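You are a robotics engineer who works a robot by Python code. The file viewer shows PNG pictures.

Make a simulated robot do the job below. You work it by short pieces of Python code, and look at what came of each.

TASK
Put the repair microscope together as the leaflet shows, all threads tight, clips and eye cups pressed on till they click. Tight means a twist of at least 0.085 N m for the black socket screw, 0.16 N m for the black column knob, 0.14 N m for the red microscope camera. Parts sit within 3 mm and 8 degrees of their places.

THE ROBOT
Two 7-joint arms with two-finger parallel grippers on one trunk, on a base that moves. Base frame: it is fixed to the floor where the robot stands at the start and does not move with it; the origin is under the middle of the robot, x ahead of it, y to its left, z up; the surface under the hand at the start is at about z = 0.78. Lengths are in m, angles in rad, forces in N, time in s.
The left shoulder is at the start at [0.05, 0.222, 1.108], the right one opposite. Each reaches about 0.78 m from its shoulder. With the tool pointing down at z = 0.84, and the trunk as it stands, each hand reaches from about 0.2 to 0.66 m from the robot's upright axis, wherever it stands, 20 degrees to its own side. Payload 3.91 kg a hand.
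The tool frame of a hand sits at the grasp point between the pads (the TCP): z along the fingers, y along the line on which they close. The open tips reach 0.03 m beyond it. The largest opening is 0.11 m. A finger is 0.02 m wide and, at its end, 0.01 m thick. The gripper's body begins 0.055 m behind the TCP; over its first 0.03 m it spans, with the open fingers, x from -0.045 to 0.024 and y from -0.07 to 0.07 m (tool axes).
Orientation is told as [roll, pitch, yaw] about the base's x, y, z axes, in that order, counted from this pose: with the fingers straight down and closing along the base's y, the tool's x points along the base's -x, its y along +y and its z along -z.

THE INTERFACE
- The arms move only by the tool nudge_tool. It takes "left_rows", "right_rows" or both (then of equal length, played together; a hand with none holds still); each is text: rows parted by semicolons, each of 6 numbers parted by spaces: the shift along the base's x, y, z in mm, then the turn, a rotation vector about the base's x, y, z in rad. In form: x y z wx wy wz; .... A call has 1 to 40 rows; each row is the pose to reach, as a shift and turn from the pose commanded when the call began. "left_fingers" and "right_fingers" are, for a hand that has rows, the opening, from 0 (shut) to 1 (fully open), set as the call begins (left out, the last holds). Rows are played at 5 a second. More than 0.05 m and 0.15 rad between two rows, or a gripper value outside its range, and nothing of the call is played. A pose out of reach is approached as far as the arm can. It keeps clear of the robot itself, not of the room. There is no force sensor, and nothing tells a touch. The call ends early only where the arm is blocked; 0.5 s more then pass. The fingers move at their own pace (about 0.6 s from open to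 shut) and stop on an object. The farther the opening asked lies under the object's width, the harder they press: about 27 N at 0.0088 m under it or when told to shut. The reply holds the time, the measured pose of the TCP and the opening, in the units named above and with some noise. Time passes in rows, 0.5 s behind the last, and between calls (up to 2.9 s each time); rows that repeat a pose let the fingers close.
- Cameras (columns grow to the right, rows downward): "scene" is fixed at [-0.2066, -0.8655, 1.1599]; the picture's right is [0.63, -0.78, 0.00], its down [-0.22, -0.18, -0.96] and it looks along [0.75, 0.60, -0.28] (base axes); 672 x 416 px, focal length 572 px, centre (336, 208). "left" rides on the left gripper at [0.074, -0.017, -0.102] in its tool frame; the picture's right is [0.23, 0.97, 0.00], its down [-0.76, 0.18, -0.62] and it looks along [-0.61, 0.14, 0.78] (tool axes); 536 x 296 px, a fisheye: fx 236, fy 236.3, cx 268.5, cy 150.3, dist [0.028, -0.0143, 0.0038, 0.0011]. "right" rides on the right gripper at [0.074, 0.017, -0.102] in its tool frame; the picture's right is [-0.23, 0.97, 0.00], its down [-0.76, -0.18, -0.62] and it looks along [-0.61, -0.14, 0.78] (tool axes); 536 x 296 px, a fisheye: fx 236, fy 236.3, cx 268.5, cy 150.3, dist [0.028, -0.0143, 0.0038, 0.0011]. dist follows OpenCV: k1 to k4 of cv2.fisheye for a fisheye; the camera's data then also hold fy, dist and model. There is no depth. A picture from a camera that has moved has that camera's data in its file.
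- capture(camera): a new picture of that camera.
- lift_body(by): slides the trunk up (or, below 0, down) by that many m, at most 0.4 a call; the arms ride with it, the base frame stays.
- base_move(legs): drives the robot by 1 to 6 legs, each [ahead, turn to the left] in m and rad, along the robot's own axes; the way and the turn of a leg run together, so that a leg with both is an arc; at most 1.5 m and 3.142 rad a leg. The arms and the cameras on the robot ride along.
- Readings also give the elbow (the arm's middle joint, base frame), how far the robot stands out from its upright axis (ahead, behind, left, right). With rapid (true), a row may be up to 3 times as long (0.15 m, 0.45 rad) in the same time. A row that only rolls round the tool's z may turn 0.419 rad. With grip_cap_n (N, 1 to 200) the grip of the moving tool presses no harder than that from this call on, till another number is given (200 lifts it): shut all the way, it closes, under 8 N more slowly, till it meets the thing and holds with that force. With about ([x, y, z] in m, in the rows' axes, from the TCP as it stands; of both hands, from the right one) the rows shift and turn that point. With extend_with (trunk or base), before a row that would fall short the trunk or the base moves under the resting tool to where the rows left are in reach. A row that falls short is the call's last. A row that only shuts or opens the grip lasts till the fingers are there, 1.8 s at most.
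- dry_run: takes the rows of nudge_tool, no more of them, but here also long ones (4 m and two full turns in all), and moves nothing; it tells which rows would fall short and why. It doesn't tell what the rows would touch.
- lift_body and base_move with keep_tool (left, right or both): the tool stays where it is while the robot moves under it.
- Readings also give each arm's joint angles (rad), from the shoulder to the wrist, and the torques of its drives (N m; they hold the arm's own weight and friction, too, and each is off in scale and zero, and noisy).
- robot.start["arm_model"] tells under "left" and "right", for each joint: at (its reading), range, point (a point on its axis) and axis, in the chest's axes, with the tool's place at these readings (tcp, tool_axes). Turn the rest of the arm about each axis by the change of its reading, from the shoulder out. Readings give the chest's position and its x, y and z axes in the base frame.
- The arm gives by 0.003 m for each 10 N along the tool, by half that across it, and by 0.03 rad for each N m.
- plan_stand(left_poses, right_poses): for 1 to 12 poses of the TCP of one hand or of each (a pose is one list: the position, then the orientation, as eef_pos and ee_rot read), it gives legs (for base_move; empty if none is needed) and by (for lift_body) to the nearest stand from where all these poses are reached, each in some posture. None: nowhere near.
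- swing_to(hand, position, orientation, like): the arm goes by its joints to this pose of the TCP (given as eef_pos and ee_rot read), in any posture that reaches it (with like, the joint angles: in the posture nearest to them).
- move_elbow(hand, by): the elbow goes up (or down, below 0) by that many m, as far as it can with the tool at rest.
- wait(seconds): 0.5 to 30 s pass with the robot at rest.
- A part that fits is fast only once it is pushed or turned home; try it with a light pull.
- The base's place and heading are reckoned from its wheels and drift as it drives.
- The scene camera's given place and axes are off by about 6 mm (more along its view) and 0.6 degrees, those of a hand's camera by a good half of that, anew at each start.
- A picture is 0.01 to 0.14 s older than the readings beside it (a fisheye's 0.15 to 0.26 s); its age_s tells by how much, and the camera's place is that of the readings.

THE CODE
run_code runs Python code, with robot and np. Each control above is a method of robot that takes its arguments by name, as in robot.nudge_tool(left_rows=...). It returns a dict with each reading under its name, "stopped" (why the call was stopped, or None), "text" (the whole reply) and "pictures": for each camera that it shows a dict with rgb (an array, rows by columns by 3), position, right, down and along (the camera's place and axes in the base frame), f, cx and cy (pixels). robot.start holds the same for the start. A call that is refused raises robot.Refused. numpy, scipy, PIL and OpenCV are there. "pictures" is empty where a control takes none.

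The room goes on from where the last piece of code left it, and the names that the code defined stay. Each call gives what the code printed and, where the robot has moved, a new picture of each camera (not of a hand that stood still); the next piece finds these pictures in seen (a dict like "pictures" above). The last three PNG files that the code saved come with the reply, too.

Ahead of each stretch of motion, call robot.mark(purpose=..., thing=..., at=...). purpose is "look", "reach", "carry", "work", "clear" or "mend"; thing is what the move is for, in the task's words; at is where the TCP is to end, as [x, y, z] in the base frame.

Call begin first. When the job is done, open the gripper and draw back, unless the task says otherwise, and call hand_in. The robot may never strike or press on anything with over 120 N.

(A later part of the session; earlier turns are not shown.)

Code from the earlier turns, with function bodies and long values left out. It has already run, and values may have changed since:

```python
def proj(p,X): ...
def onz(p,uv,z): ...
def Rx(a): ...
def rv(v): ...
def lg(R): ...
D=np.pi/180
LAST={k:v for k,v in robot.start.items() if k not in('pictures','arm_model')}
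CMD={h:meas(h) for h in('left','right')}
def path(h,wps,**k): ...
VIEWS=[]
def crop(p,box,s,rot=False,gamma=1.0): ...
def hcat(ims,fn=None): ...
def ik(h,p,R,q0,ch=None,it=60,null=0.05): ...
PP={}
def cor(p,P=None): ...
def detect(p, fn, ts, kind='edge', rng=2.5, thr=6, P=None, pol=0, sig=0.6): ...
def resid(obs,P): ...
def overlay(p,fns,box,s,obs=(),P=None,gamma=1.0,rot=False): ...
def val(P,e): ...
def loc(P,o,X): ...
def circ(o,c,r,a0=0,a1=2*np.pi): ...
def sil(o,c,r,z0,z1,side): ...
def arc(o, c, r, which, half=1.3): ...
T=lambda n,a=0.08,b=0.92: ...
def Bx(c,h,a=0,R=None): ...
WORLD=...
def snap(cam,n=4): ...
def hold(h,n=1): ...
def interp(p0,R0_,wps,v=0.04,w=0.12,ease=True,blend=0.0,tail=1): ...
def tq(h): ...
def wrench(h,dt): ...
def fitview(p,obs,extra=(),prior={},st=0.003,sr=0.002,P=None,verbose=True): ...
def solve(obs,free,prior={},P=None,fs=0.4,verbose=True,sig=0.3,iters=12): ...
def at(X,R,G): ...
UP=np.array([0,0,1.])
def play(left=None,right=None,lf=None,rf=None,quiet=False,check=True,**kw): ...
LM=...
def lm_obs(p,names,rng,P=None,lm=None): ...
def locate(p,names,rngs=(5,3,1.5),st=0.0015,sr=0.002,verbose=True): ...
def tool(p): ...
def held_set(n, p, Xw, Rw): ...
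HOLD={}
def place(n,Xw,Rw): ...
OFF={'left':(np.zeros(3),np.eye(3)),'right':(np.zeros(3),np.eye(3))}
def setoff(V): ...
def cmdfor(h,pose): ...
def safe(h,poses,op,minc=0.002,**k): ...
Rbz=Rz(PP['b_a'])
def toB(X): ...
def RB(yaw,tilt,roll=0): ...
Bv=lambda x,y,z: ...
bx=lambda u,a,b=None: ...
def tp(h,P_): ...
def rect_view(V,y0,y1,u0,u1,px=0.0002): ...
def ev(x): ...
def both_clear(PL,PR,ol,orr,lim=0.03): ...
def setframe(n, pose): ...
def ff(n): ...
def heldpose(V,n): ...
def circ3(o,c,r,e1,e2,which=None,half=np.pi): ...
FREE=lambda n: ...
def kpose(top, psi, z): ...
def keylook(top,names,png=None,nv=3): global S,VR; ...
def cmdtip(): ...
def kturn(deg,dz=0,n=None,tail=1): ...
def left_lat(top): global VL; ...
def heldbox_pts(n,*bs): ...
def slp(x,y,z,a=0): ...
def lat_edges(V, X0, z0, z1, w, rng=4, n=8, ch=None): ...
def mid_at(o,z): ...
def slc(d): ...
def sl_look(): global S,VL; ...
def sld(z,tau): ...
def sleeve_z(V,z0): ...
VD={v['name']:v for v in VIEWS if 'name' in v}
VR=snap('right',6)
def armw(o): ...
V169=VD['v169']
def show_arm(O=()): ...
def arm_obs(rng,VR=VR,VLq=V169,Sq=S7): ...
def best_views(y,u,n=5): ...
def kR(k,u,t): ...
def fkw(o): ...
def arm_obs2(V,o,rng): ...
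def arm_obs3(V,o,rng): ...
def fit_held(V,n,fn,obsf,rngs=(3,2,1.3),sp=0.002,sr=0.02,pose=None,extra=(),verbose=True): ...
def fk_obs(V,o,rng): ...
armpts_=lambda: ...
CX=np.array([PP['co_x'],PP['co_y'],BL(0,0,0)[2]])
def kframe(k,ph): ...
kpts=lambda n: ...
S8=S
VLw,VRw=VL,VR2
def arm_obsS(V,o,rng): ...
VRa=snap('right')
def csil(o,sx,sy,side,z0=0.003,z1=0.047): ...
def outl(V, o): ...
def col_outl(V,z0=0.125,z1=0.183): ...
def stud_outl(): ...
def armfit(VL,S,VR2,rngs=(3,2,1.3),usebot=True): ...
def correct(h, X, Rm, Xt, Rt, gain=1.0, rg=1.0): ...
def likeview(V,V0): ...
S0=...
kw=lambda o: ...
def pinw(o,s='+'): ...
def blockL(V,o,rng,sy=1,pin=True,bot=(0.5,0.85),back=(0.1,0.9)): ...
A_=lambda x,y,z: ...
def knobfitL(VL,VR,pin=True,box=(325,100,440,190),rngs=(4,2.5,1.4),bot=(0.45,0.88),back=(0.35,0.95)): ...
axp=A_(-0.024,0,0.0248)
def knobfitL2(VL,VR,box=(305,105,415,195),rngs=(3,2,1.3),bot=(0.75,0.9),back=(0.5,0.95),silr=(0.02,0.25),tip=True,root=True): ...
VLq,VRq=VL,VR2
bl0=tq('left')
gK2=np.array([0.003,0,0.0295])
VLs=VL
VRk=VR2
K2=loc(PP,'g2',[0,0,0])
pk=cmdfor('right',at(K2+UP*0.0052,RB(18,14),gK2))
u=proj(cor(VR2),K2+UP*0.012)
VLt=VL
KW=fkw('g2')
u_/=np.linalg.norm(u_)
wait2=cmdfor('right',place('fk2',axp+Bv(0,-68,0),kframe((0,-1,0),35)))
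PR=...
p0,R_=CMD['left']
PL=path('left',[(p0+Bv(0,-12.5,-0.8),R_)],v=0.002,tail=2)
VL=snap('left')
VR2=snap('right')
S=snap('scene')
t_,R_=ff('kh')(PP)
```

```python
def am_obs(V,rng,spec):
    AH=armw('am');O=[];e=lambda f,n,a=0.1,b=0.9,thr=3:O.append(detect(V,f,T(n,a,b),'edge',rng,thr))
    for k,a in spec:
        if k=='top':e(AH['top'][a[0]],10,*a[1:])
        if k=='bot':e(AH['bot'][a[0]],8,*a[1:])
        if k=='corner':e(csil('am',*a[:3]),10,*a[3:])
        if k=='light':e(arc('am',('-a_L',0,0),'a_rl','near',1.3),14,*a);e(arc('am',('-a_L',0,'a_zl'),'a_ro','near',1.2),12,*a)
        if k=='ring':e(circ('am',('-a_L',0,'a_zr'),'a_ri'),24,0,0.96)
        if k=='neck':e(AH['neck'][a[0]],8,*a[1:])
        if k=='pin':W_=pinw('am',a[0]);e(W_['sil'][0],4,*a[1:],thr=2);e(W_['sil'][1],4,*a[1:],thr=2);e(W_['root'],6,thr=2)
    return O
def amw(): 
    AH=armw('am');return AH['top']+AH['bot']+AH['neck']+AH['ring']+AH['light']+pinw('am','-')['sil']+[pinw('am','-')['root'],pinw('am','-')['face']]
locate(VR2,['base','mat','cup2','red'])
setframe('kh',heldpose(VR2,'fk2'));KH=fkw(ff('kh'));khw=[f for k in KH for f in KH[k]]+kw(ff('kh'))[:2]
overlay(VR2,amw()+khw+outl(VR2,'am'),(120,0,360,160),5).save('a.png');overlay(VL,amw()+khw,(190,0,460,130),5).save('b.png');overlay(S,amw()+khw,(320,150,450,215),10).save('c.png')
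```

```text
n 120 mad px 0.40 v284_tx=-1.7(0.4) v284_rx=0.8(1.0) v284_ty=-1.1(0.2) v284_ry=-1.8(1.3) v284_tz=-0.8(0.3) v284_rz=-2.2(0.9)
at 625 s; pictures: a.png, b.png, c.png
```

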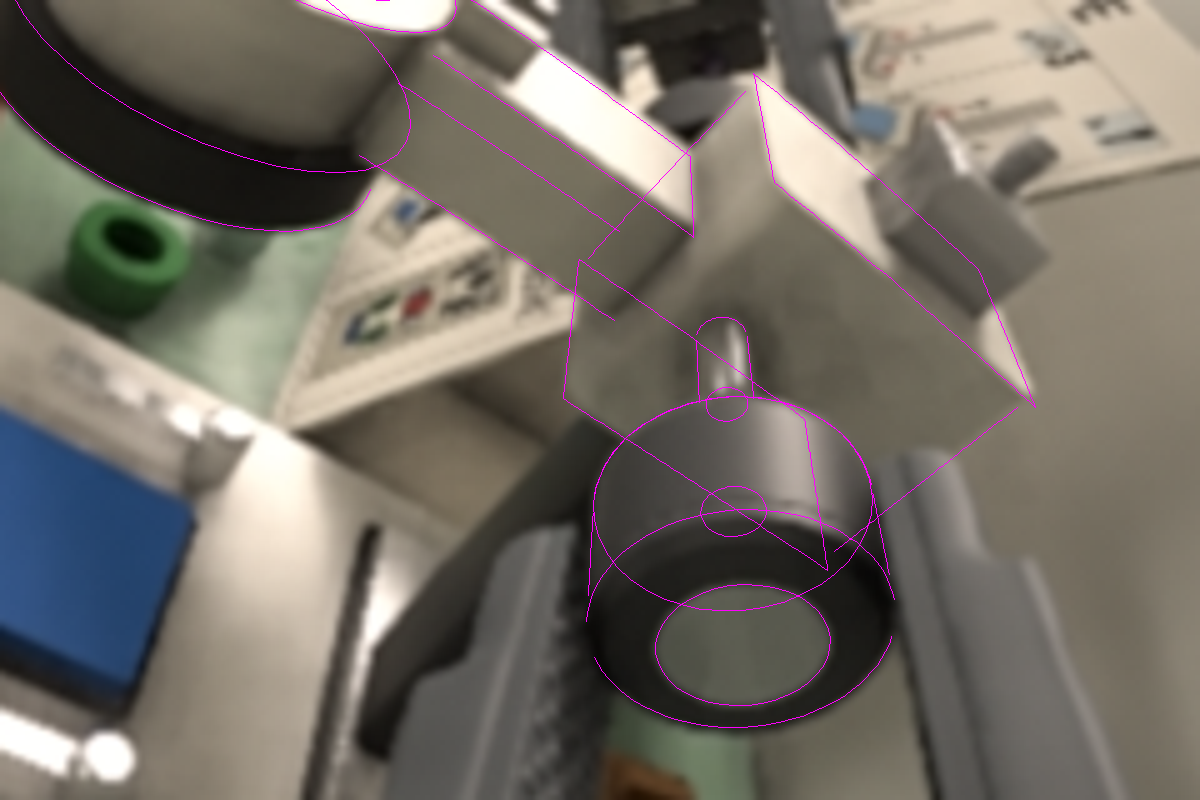

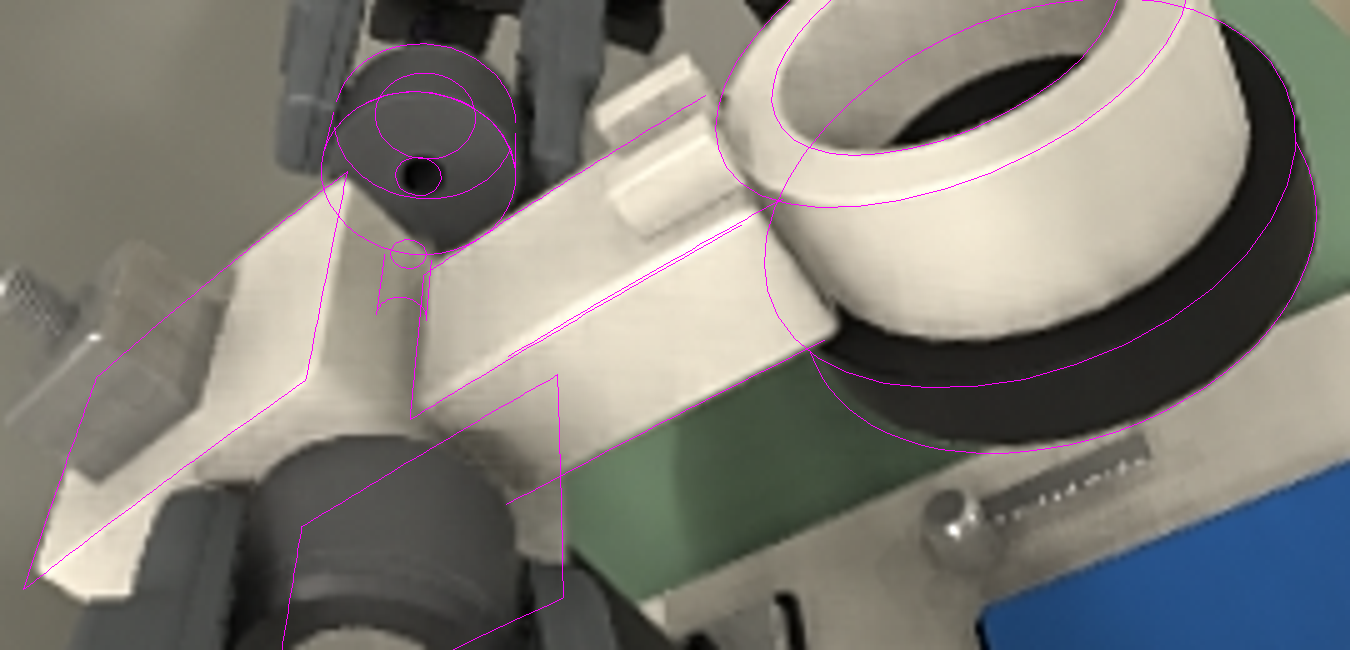

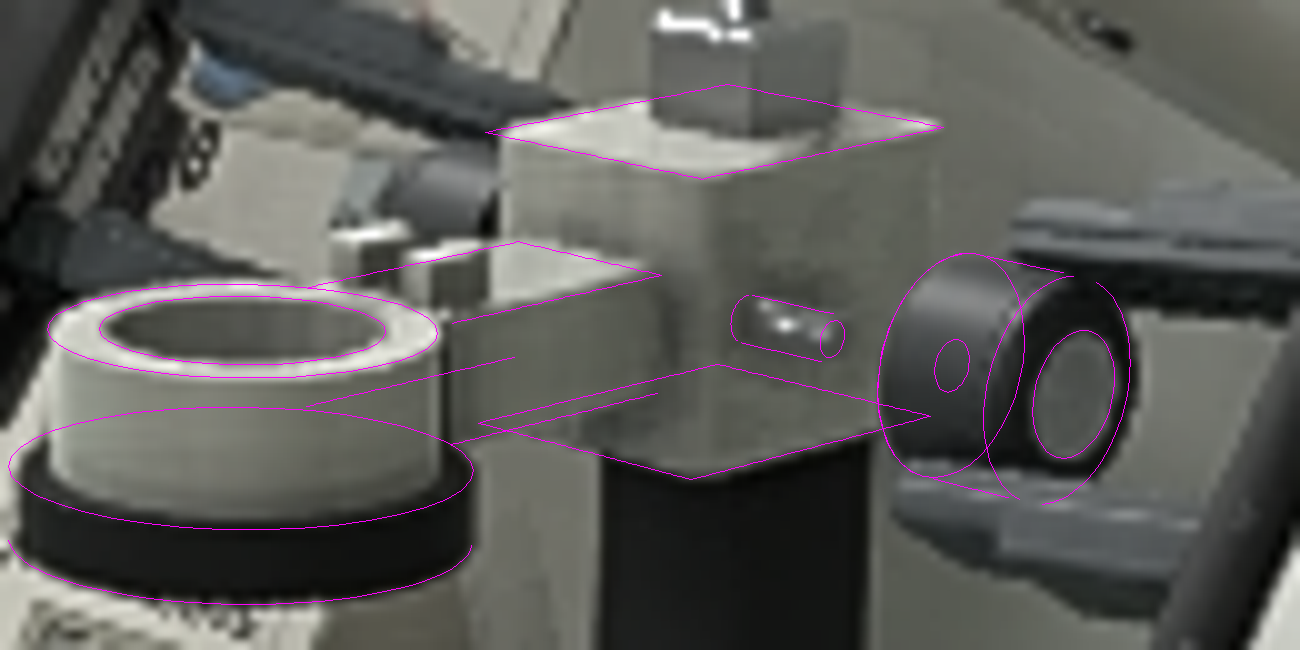

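```python
def knobfitR(VL,VR,S,rngs=(3,2,1.3),pinr=(0.05,0.6),botr=(0.05,0.2),useL=True):
    specR=[('top',(0,0.1,0.9)),('top',(3,0.1,0.9)),('top',(2,0.7,0.95)),('top',(1,0.05,0.3)),('bot',(0,*botr)),('light',(0.1,0.9)),('neck',(0,0.05,0.7)),('neck',(2,0.05,0.6)),('neck',(1,0.2,0.8))]+([('pin',('-',*pinr))] if pinr else [])
    specL=[('top',(2,0.1,0.9)),('top',(3,0.1,0.9)),('top',(0,0.05,0.3)),('top',(1,0.7,0.95)),('light',(0.1,0.9)),('ring',()),('neck',(0,0.05,0.5)),('neck',(3,0.3,0.8))]
    specS=[('top',(0,0.1,0.9)),('top',(3,0.1,0.9)),('bot',(0,0.1,0.6)),('light',(0.1,0.9)),('ring',()),('neck',(0,0.05,0.5))]
    OV=[]
    for V,sp in((VL,specL),(VR,specR),(S,specS)):
        OL=lm_obs(V,['base','mat'],2) if V is not S else []
        for o_ in OL:o_['w']=0.25
        for rng in rngs:O=am_obs(V,rng,sp);fitview(V,O+OL,st=0.002 if V is not S else 0.0008,sr=0.003 if V is not S else 0.001,verbose=False)
        OV+=O;print(V['cam'],[round(float(np.median(r)),2) if len(r) else None for r in resid(O,PP)])
    o=ff('kh');setframe('kh',heldpose(VR,'fk2'));t_,R_=o(PP);print('own view',np.round((t_-axp)@Rbz*1000,2),np.round(R_[:,2]@Rbz/D,2)[[0,2]])
    pr={k:(PP[k],0.0015 if k[-1] in'xyz' else 0.006) for k in FREE('kh')}
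    for rng in rngs:
        O=fk_obs(VR,o,rng)[:2]+[detect(S,circ(o,(0,0,'k_h'),'k_rc'),T(16,0,0.94),'edge',min(rng,2),3),detect(S,arc(o,(0,0,0),'k_r','near',1.2),T(12),'edge',min(rng,2),3),detect(S,sil(o,(0,0,0),'k_r',0.002,0.012,1),T(3),'edge',min(rng,2),3),detect(S,sil(o,(0,0,0),'k_r',0.002,0.012,-1),T(3),'edge',min(rng,2),3)]
        if useL:O+=[detect(VL,circ(o,(0,0,0),'k_ri'),T(12,0,0.92),'edge',min(rng,2),3)]
        solve(O,FREE('kh'),pr,verbose=False)
    t_,R_=o(PP);print('all views',np.round((t_-axp)@Rbz*1000,2),np.round(R_[:,2]@Rbz/D,2)[[0,2]],[round(float(np.median(r)),2) if len(r) else None for r in resid(O,PP)])
    KH=fkw(o);khw=[f for k in KH for f in KH[k]]+kw(o)[:2]
    hcat([overlay(VR,amw()+khw,(200,10,340,160),4,O+OV),overlay(VL,amw()+khw,(220,0,330,100),5,O+OV),overlay(S,amw()+khw,(365,150,445,215),7,O+OV)],'a.png');return t_,R_
tK,RK=knobfitR(VL,VR2,S)
```

```text
left [-0.36, 0.11, -0.08, 0.24, -0.07, -0.14, 0.66, -0.3, 0.12]
right [0.02, 0.35, 0.06, 0.06, 0.21, 0.05, -0.07, 1.26, 0.59, -0.34, 1.08, -0.19, -1.14]
scene [-0.14, -0.04, 0.17, 0.06, 0.14, -0.2, 0.72]
own view [  0.07 -65.61  -0.09] [-0.09  0.45]
all views [ -0.28 -66.27   0.22] [-0.38  0.7 ] [-0.02, -0.19, 0.22, -0.18, 1.22, 0.15, 0.1]
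at 625 s; pictures: a.png
```

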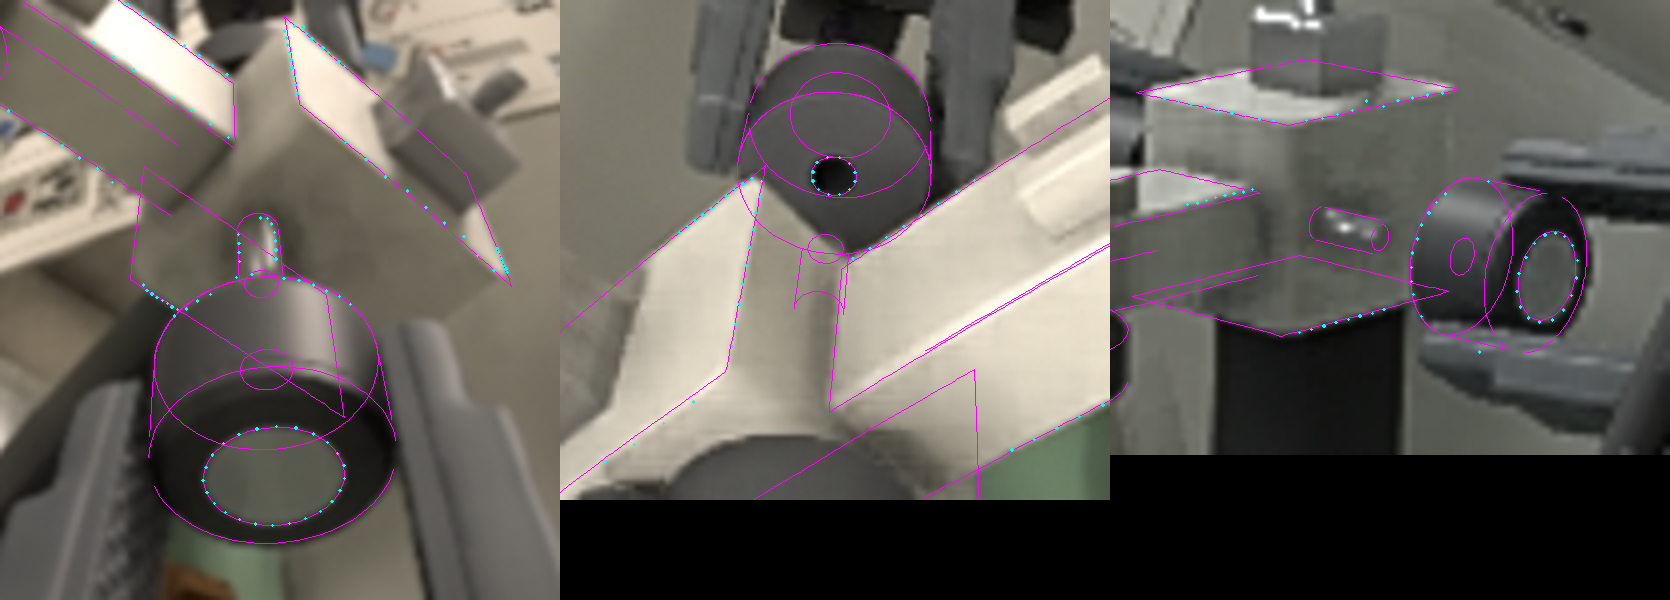

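```python
VLu,VRu,Su=VL,VR2,S;held_set('fk2',VR2,tK,RK);br0=tq('right')
p0,R_=CMD['right'];tg=(p0+Bv(0.25,21,-0.2),R_);p0,R_=CMD['left']
robot.mark(purpose='carry',thing='grey focus knob (right side)',at=list(map(float,tg[0])))
play(right=path('right',[tg],v=0.009,tail=2),left=path('left',[(p0+Bv(0,5.5,0),R_)],v=0.003))
VL=snap('left');VR2=snap('right');S=snap('scene');likeview(VL,VLu);likeview(VR2,VRu);likeview(S,Su)
tK,RK=knobfitR(VL,VR2,S,pinr=None,botr=(0.0,0.08))
```

```text
left pos [ 0.57   -0.2995  0.9462] rpy(deg) [-76.   31.9  15.4] open 0.0345 err mm [1.1 2.6 2.1] deg [0.52 0.31 0.16] q [ 0.89  0.7  -1.42  1.73 -0.61  0.26 -2.58]
right pos [ 0.5486 -0.4392  0.9442] rpy(deg) [ 80.3  33.6 -25.6] open 0.0353 err mm [-0.  -0.1  0.5] deg [ 0.06 -0.18 -0.1 ] q [ 0.46  0.99 -0.86  1.65  2.63 -0.81  0.39]
v286 left exact [ 0.5695 -0.2989  0.9454] rpy [-76.12  31.9   15.4 ] err mm [0.62 3.21 1.26] deg [0.44 0.33 0.24] open 0.0345
v287 right exact [ 0.5476 -0.4379  0.9416] rpy [ 80.18  33.63 -25.5 ] err mm [-0.99  1.17 -2.1 ] deg [-0.   -0.16 -0.  ] open 0.0353
left [-0.56, 0.07, -0.06, 0.26, -0.05, -0.18, 0.52, -0.24, 0.12]
right [0.37, 0.26, 0.14, 0.1, -0.31, 0.07, -0.04, 1.38, 0.64, -0.39]
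scene [0.01, -0.05, 0.03, 0.11, 0.14, -0.19, 0.67]
own view [  0.29 -46.47  -0.89] [-0.44  0.63]
all views [  0.72 -46.15  -1.06] [-0.9   0.71] [0.01, -0.12, 0.13, -0.06, 1.0, -0.36, -0.04]
at 626 s; pictures: scene, right, a.png
```

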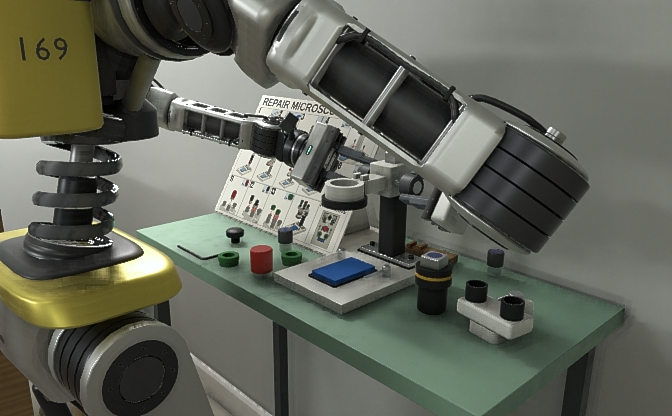

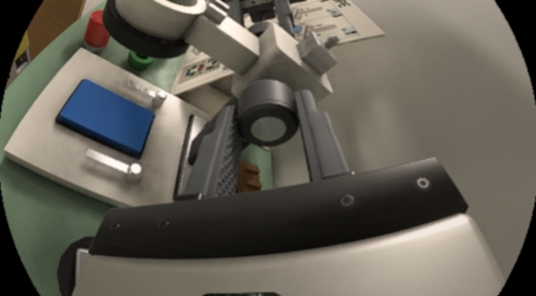

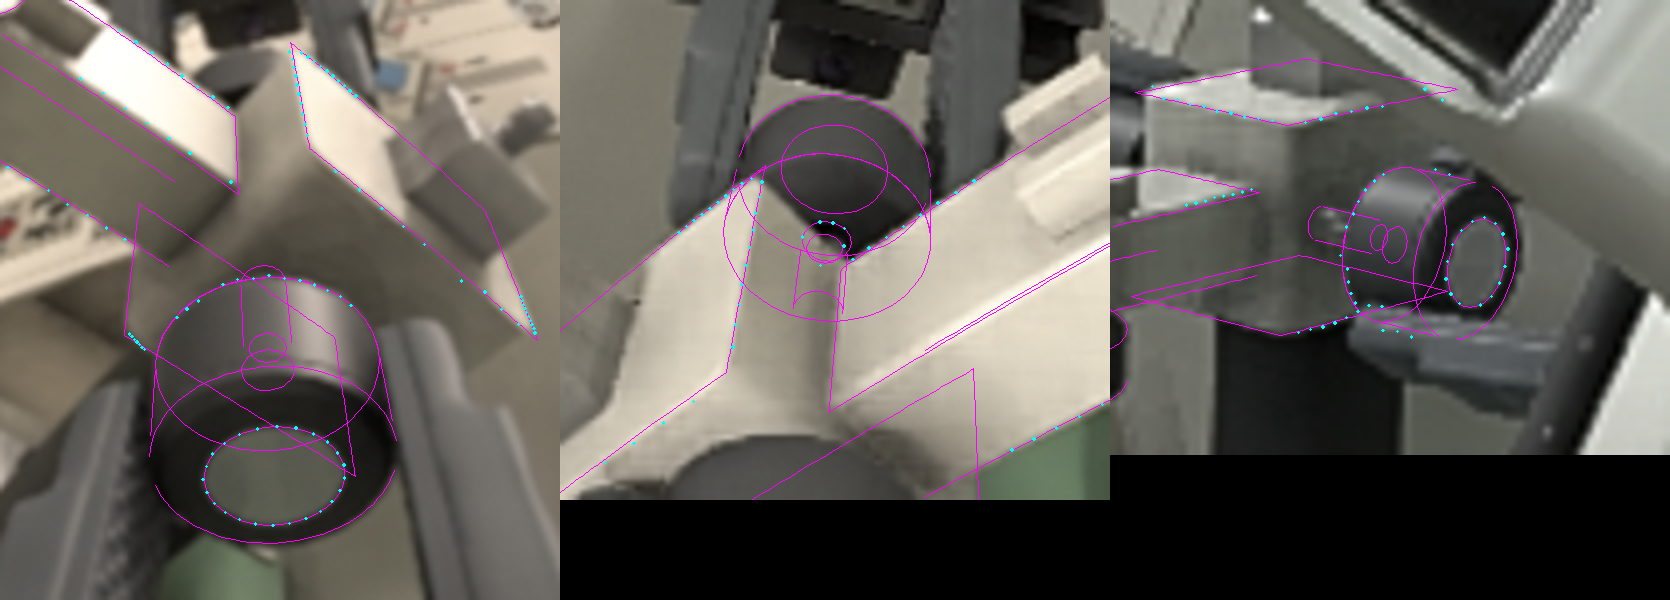

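```python
VLv,VRv,Sv=VL,VR2,S;br0=tq('right');p0,R_=CMD['right'];p1=p0+Bv(-0.5,1.5,0.9)
robot.mark(purpose='work',thing='grey focus knob (right side)',at=list(map(float,p1+Bv(0,9,0))))
play(right=[(p1,R_)]+interp(p1,R_,[(p1+Bv(0,9,0),R_)],v=0.0025,tail=2))
VL=snap('left');VR2=snap('right');S=snap('scene');likeview(VL,VLv);likeview(VR2,VRv);likeview(S,Sv);print(wrench('right',tq('right')-br0)@Rbz)
tK,RK=knobfitR(VL,VR2,S,pinr=None,botr=(0.0,0.05),useL=False)
```

```text
right pos [ 0.5499 -0.4293  0.9433] rpy(deg) [ 80.3  33.6 -25.6] open 0.0353 err mm [ 0.2 -0.7 -1.3] deg [ 0.06 -0.18 -0.1 ] q [ 0.38  0.93 -0.74  1.66  2.49 -0.82  0.48]
v289 left exact [ 0.5695 -0.2989  0.9455] rpy [-76.11  31.89  15.39] err mm [0.61 3.2  1.36] deg [0.44 0.32 0.23] open 0.0345
v290 right exact [ 0.5489 -0.4289  0.9448] rpy [ 80.28  33.65 -25.44] err mm [-0.74 -0.28  0.21] deg [ 0.08 -0.17  0.01] open 0.0353
[-0.2299 -1.854  -0.1   ]
left [-0.65, 0.06, -0.06, 0.31, -0.04, -0.19, 0.51, -0.23, 0.09]
right [0.19, 0.27, 0.22, 0.07, 0.81, -0.09, -0.05, None, 0.69, -0.15]
scene [-0.09, 0.26, 0.12, 0.1, 0.13, -0.15, 0.63]
own view [ -0.22 -36.52   0.12] [-0.28  0.65]
all views [ -0.12 -36.31  -0.02] [-0.3   0.82] [0.04, -0.03, 0.13, -0.25, 0.74, -0.87]
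at 628 s; pictures: scene, right, a.png
```

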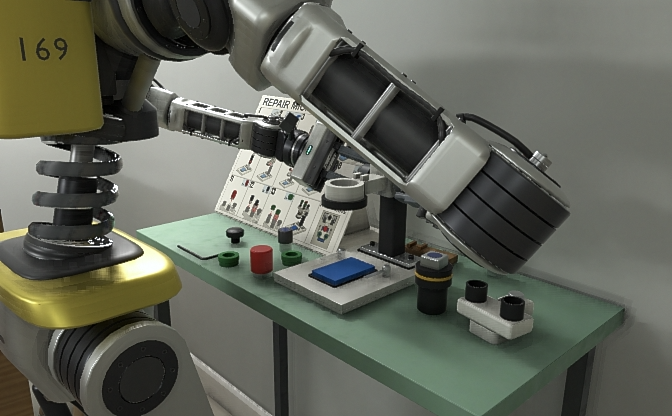

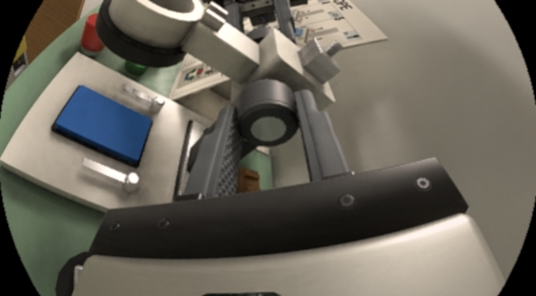

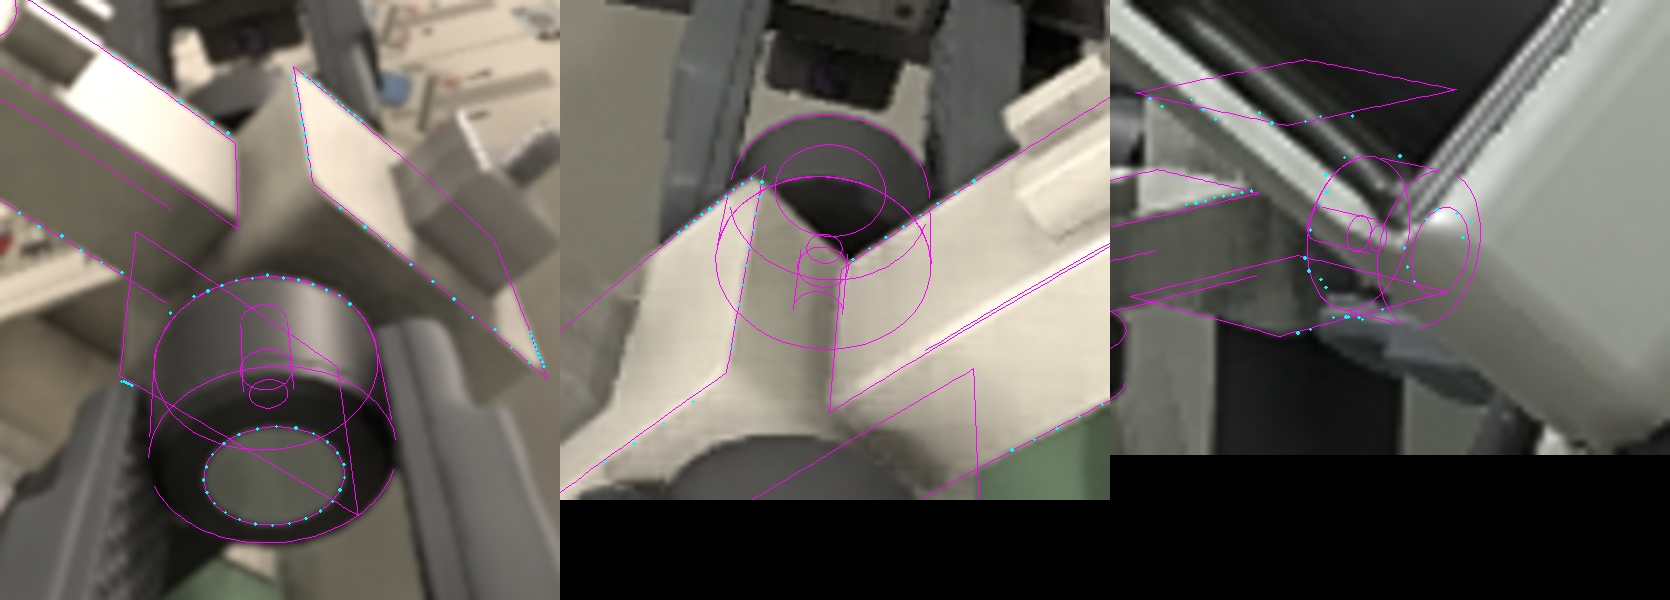

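```python
print('elbow',LAST['right_elbow'],toB(np.array(LAST['right_elbow'])))
VRx=VR2;p0,R_=CMD['right'];PR=path('right',[(p0+Bv(0,12.5,0),R_),(p0+Bv(0,20.5,0),R_)],v=0.0028,tail=2)
p0,R_=CMD['left'];PL=hold('left',5)+path('left',[(p0+Bv(0,-4,0),R_)],v=0.0015)
robot.mark(purpose='work',thing='grey focus knob (right side)',at=list(map(float,PR[-1][0])))
play(right=PR,left=PL)
VL=snap('left');VR2=snap('right');likeview(VL,VLv);likeview(VR2,VRx);print(wrench('right',tq('right')-br0)@Rbz,wrench('left',tq('left')-bl0)@Rbz)
specR=[('top',(0,0.1,0.9)),('top',(3,0.1,0.9)),('top',(2,0.7,0.95)),('top',(1,0.05,0.3)),('light',(0.1,0.9)),('neck',(2,0.05,0.6)),('neck',(1,0.2,0.8))]
for rng in(3,2,1.3):O=am_obs(VR2,rng,specR);fitview(VR2,O,st=0.002,sr=0.003,verbose=False)
O=fit_held(VR2,'fk2','kh',lambda V,o,r:fk_obs(V,o,r)[:2],sp=0.002,sr=0.01);t_,R_=ff('kh')(PP);print(np.round((t_-axp)@Rbz*1000,2),np.round(R_[:,2]@Rbz/D,2)[[0,2]])
KH=fkw(ff('kh'));hcat([crop(VR2,(195,20,345,160),5,gamma=0.8),overlay(VR2,amw()+[f for k in KH for f in KH[k]],(195,20,345,160),5)],'a.png');print('elbow',LAST['right_elbow'])
```

```text
elbow [0.2173, -0.6997, 1.0341] [-0.3167 -0.3877  0.2366]
left pos [ 0.5701 -0.2993  0.9463] rpy(deg) [-76.1  31.9  15.4] open 0.0345 err mm [1.8 6.8 2.2] deg [0.47 0.3  0.24] q [ 0.89  0.7  -1.42  1.73 -0.61  0.26 -2.58]
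right pos [ 0.5511 -0.416   0.9449] rpy(deg) [ 80.2  33.6 -25.8] open 0.0353 err mm [-1.6 -7.7  0.3] deg [-0.05 -0.2  -0.33] q [ 0.39  0.91 -0.75  1.68  2.46 -0.79  0.51]
v292 left exact [ 0.5695 -0.2997  0.9462] rpy [-76.04  31.85  15.51] err mm [1.24 6.35 2.08] deg [0.52 0.31 0.31] open 0.0345
v293 right exact [ 0.5515 -0.4172  0.9432] rpy [ 80.08  33.61 -25.8 ] err mm [-1.19 -8.91 -1.34] deg [-0.09 -0.13 -0.24] open 0.0353
[ -4.233  -19.1304   1.7   ] [-4.049 15.675 -0.3  ]
n 31 mad px 0.13 kh_x=560.1(0.2) kh_y=-383.4(0.2) kh_z=940.8(0.2) kh_u=-0.6(6.6) kh_v=6.3(5.1) kh_w=-0.0(10.0)
fk2 in tool mm [ 4.53  0.2  34.91]
[ -0.33 -24.91   0.27] [-0.26  0.89]
elbow [0.2228, -0.6944, 1.029]
at 631 s; pictures: scene, right, a.png
```

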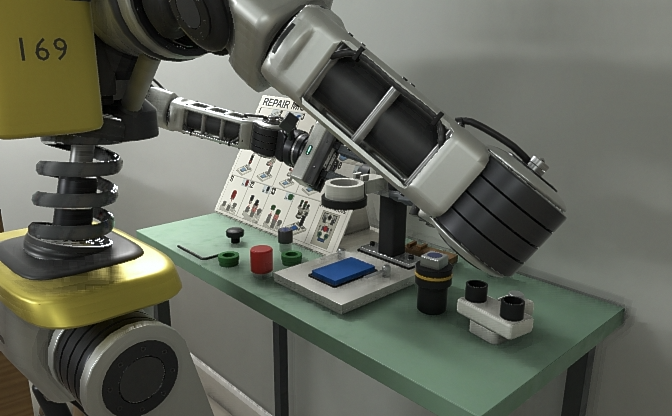

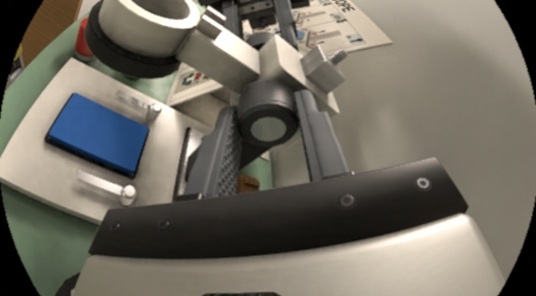

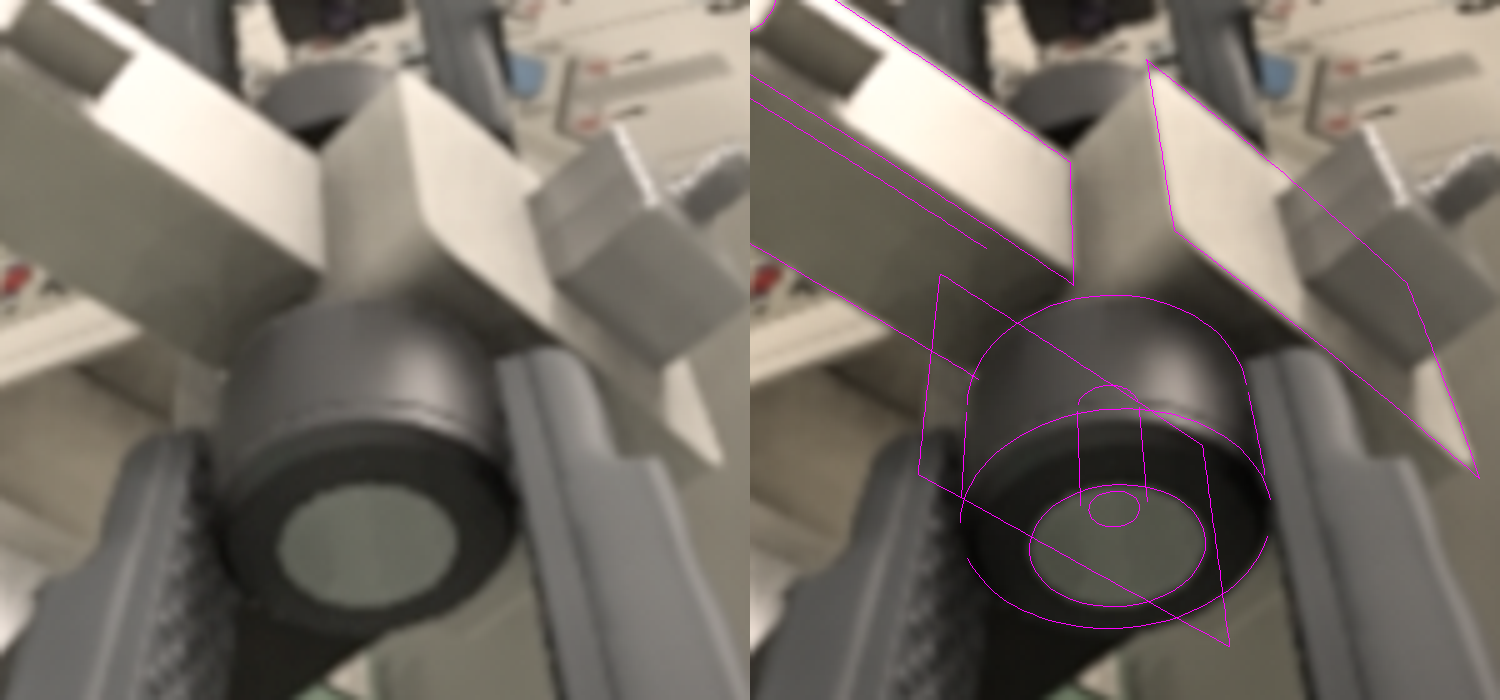

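```python
specL=[('top',(2,0.1,0.9)),('top',(3,0.1,0.9)),('top',(0,0.05,0.3)),('top',(1,0.7,0.95)),('light',(0.1,0.9)),('ring',()),('neck',(0,0.05,0.5)),('neck',(3,0.3,0.8))]
for rng in(3,2,1.3):O=am_obs(VL,rng,specL);fitview(VL,O,st=0.002,sr=0.003,verbose=False)
O=fit_held(VL,'fk1','kh',lambda V,o,r:fk_obs(V,o,r)[:2],sp=0.002,sr=0.01);t_,R_=ff('kh')(PP);print(np.round((t_-axp)@Rbz*1000,2),np.round(R_[:,2]@Rbz/D,2)[[0,2]])
# the far knob's rim as each camera sees it past the block
ims=[]
for V,sg in((VL,-1),(VR2,1)):
    ws=[]
    for y in(0.024,0.026):
        ws.append(circ3('am',(-0.024,sg*y,0.0248),'k_r',(1,0,0),(0,0,1)))
    ws.append(circ3('am',(-0.024,sg*(0.024+0.021),0.0248),'k_r',(1,0,0),(0,0,1)))
    u=proj(cor(V),A_(-0.037,sg*0.027,0.037));ims+=[crop(V,bx(u,22),9,gamma=0.6),overlay(V,ws,bx(u,22),9,gamma=0.6)]
hcat(ims,'a.png')
V_=[v for v in VIEWS if v.get('name')=='v240'][0];rect_view(V_,0.012,0.07,0.005,0.1,0.0001).save('b.png')
```

```text
n 37 mad px 0.15 kh_x=569.0(0.2) kh_y=-335.7(0.2) kh_z=940.1(0.2) kh_u=-0.4(6.4) kh_v=0.0(5.3) kh_w=0.0(10.0)
fk1 in tool mm [ 5.85 -0.35 34.97]
[ 1.45 23.62 -0.4 ] [-0.7   0.59]
at 631 s; pictures: a.png, b.png
```

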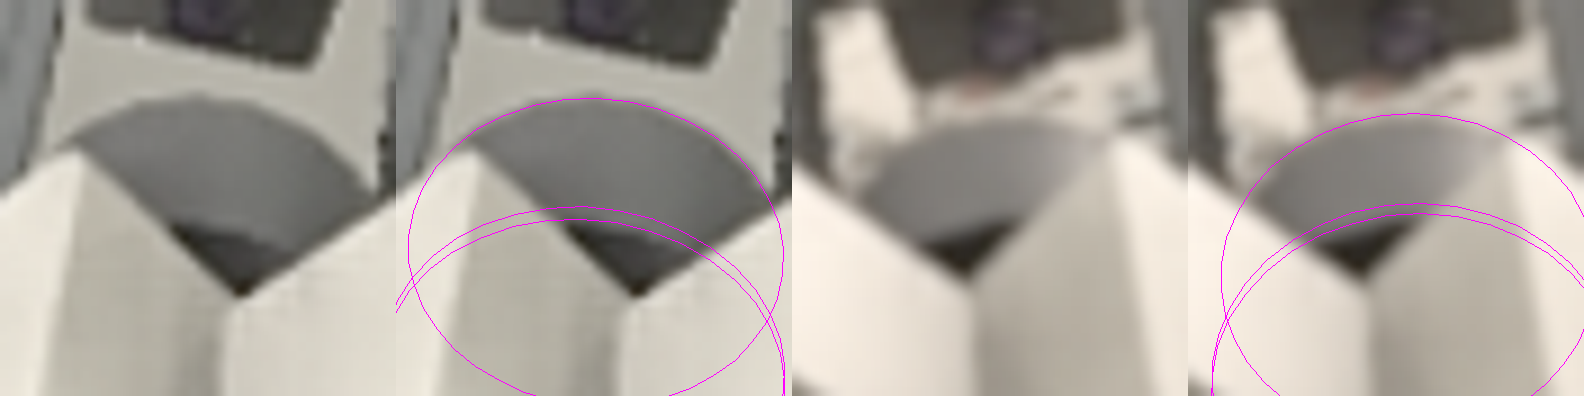

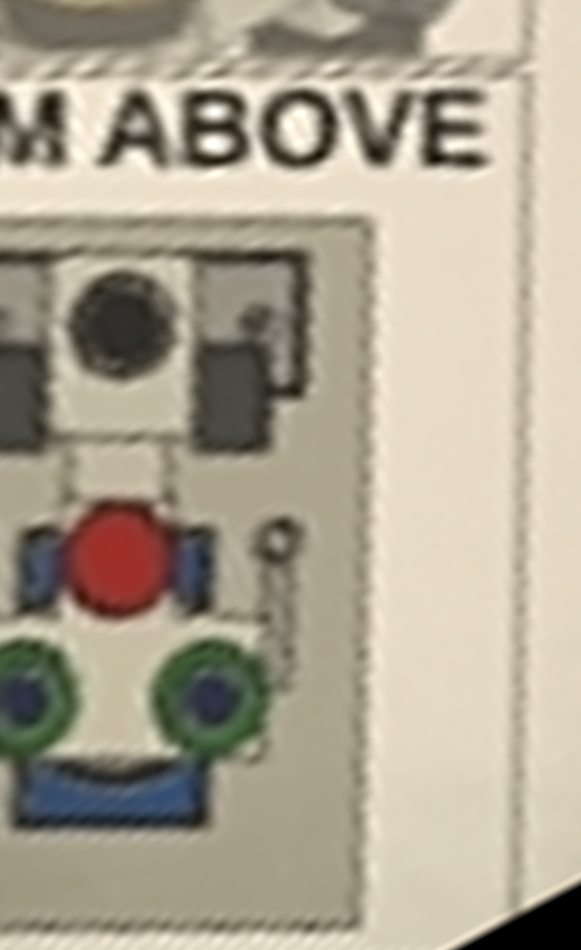

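```python
Rk=Rbz@Rx(np.pi/2)
WORLD['fkL']=[Bx(axp+Bv(0,36,0),(0.016,0.012,0.016),PP['b_a'])];WORLD['fkR']=[Bx(axp+Bv(0,-36,0),(0.016,0.012,0.016),PP['b_a'])];WORLD.pop('pins',None)
KN=np.array([0.4988,-0.0611,0.78]);print(toB(KN))
ql=np.array(LAST['left_joint angles']);top=CX+UP*0.228
q=ql.copy()
for p_,R_ in interp(*CMD['left'],[(CMD['left'][0]+Bv(0,60,0),CMD['left'][1]),(KN+UP*0.10,RB(30,0)),(KN+UP*0.04,RB(30,0))],v=0.04):q,e=ik('left',p_,R_,q,it=25,null=0.02)
print('pick',np.round(q,2),e);qp=q.copy()
for p_,R_ in interp(KN+UP*0.04,RB(30,0),[(KN+UP*0.15,RB(30,0)),(top+Bv(0,100,10),RB(30,0)),(top,RB(30,0))],v=0.04):q,e=ik('left',p_,R_,q,it=25,null=0.02)
print('top',np.round(q,2),e);q0=q.copy()
for sg in(1,-1):
    q=q0.copy()
    for yaw in range(30,30+sg*300,sg*30):
        q,e=ik('left',top,RB(yaw,0),q,it=40,null=0.02);print(yaw,np.round(q,2),round(e,4))
        if e>0.002:break
ims=[]
def best_of(X,n=4,cams=('left','right')):
    o=[]
    for V in VIEWS:
        if V['cam'] not in cams or 'name' not in V:continue
        q=cor(V);d=X-q['position']
        if d@q['along']<=0:continue
        u=proj(q,X)
        if 30<u[0]<506 and 20<u[1]<170 and not(150<u[0]<380 and u[1]>85):o.append((np.linalg.norm(d),V['name'],np.round(u),round(np.degrees(np.arcsin(-d[2]/np.linalg.norm(d))))))
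    return sorted(o,key=lambda a:a[0])[:n]
B_=best_of(KN+UP*0.015,12);print(B_)
hcat([crop(VD[b[1]],bx(b[2],36),4,gamma=0.6) for b in B_[::3]]+[crop(S8,bx(proj(cor(S8),KN+UP*0.015),16),9,gamma=0.6)],'a.png')
```

```text
[-0.1322  0.2853 -0.0175]
pick [ 1.04  0.94 -1.63  2.   -2.08  1.27 -1.51] 2.6132104624562457e-16
top [ 1.7  -0.07 -1.71  1.16 -1.39  1.48 -1.44] 1.8319603523523124e-16
30 [ 1.7  -0.07 -1.72  1.16 -1.39  1.48 -1.44] 0.0
60 [ 1.71 -0.07 -1.73  1.16 -1.37  1.47 -0.92] 0.0
90 [ 1.72 -0.07 -1.74  1.16 -1.36  1.46 -0.4 ] 0.0
120 [ 1.72 -0.07 -1.75  1.16 -1.36  1.46  0.12] 0.0
150 [ 1.72 -0.07 -1.75  1.16 -1.35  1.46  0.64] 0.0
180 [ 1.73 -0.07 -1.76  1.16 -1.35  1.46  1.17] 0.0
210 [ 1.73 -0.07 -1.76  1.16 -1.34  1.45  1.69] 0.0
240 [ 1.74 -0.07 -1.77  1.16 -1.33  1.44  2.21] 0.0
270 [ 1.77 -0.08 -1.82  1.16 -1.28  1.41  2.73] 0.0
300 [ 2.11 -0.28 -2.38  1.16 -0.58  1.09  2.98] 0.0052
30 [ 1.7  -0.07 -1.72  1.16 -1.39  1.48 -1.44] 0.0
0 [ 1.69 -0.07 -1.7   1.16 -1.4   1.49 -1.97] 0.0
-30 [ 1.68 -0.07 -1.69  1.16 -1.42  1.5  -2.49] 0.0
-60 [ 1.65 -0.06 -1.64  1.16 -1.47  1.53 -2.98] 0.0078
[(np.float64(0.1538558894578218), 'v227', array([111.,  80.]), 35), (np.float64(0.15459018723189166), 'v163', array([105.,  82.]), 34), (np.float64(0.15468518621593433), 'v165', array([106.,  82.]), 34), (np.float64(0.15621212270333268), 'v166', array([107.,  87.]), 33), (np.float64(0.16380706389524444), 'v26', array([141., 106.]), 34), (np.float64(0.16479906691305116), 'v162', array([114.,  65.]), 37), (np.float64(0.18391554192012366), 'v25', array([156.,  80.]), 41), (np.float64(0.19084476604288383), 'v167', array([166.,  36.]), 49), (np.float64(0.21426607115231028), 'v4', array([ 71., 143.]), 34), (np.float64(0.2157796215617344), 'v3', array([ 74., 142.]), 34), (np.float64(0.22313348518672876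), 'v230', array([156.,  33.]), 59), (np.float64(0.2232541038368669), 'v229', array([157.,  33.]), 58)]
at 631 s; pictures: a.png
```

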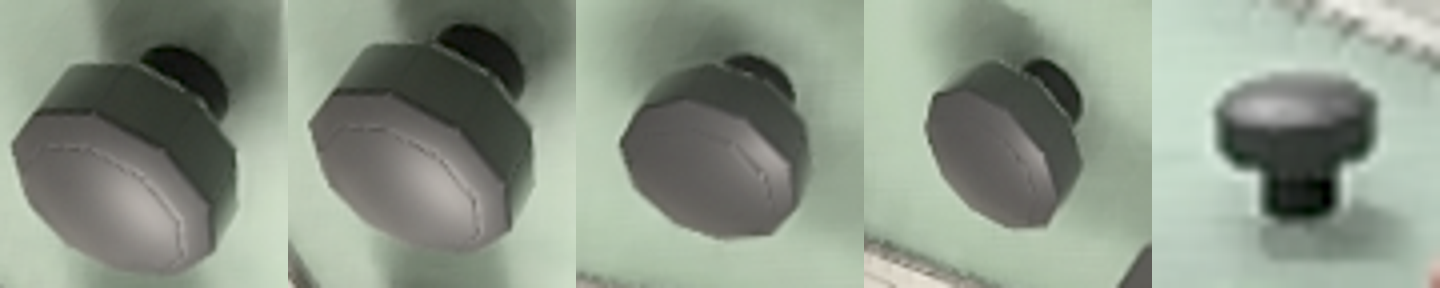

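```python
PP.update(kn_x=0.4988,kn_y=-0.0611,kn_z=0.78,kn_a=0.0,n_r=0.018,n_z0=0.016,n_z1=0.027,n_rs=0.008,n_h=0.030)
def nv(k,z): return lambda P:np.array([P['n_r']*np.cos(k*np.pi/5),P['n_r']*np.sin(k*np.pi/5),val(P,z)])
def pseg(o,a,b): return lambda P,t,q=None:loc(P,o,a(P)+(b(P)-a(P))*t[:,None])
def knw(o): return dict(top=[pseg(o,nv(k,'n_z1'),nv(k+1,'n_z1')) for k in range(10)],bot=[pseg(o,nv(k,'n_z0'),nv(k+1,'n_z0')) for k in range(10)],vert=[pseg(o,nv(k,'n_z0'),nv(k,'n_z1')) for k in range(10)],stem=[sil(o,(0,0,0),'n_rs',0.001,0.012,1),sil(o,(0,0,0),'n_rs',0.001,0.012,-1),arc(o,(0,0,0),'n_rs','near',1.4)])
Vs=[VD[n] for n in('v227','v26','v230')];print([(V['name']+'_tx') in PP for V in Vs])
V=Vs[0];q=cor(V);u0=np.array(bx(B_[0][2],36)[:2])
pts=np.array([(15,150),(50,115),(118,112),(178,148),(210,205),(208,255)])/4+u0
X=onz(q,pts,0.807);print(np.round((X-KN)*1000,1),np.round(np.degrees(np.arctan2((X-KN)[:,1],(X-KN)[:,0])),1))
PP['kn_a']=float(np.arctan2((X-KN)[2,1],(X-KN)[2,0]))
NW=knw('kn');nw=[f for k in NW for f in NW[k]]
hcat([overlay(V,nw,bx(proj(cor(V),KN+UP*0.017),36),6,gamma=0.6) for V in Vs]+[overlay(S8,nw,bx(proj(cor(S8),KN+UP*0.015),16),13.5,gamma=0.6)],'a.png')
```

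```text
[False, True, True]
[[ 12.4 -10.8  27. ]
 [  1.2 -17.   27. ]
 [-11.2 -17.1  27. ]
 [-18.2 -10.8  27. ]
 [-18.7  -0.1  27. ]
 [-13.5  10.7  27. ]] [ -41.1  -86.  -123.3 -149.4 -179.6  141.6]
at 631 s; pictures: a.png
```

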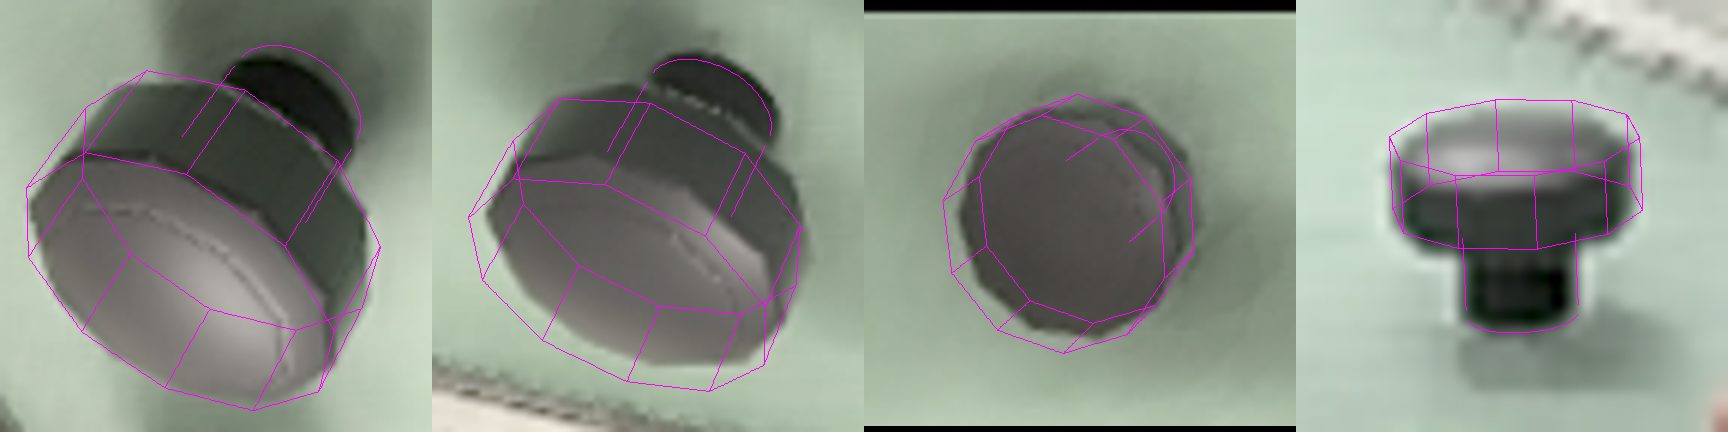

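```python
ZM=np.array([0.4846,-0.5025,0.78])
vs=[(S8,ZM+UP*0.045,40),(V169,ZM+UP*0.045,55),(VRw,ZM+UP*0.045,38),(VD['v267'],ZM+UP*0.045,45),(VLw,ZM+UP*0.045,35)]
hcat([crop(V,bx(proj(cor(V),X),w),320/(2*w),gamma=0.6) for V,X,w in vs],'a.png')
HD=np.array([0.485,-0.605,0.81])
vs=[(S8,HD,45),(V169,HD,55),(VRw,HD,38),(VR,HD,70),(VRa,HD,85)]
hcat([crop(V,bx(proj(cor(V),X),w),320/(2*w),gamma=0.7) for V,X,w in vs],'b.png')
V_=VD['v240'];hcat([rect_view(V_,0.012,0.085,0.095,0.185,0.00011),rect_view(V_,0.085,0.165,0.095,0.185,0.00011)],'c.png')
```

```text
at 631 s; pictures: a.png, b.png, c.png
```

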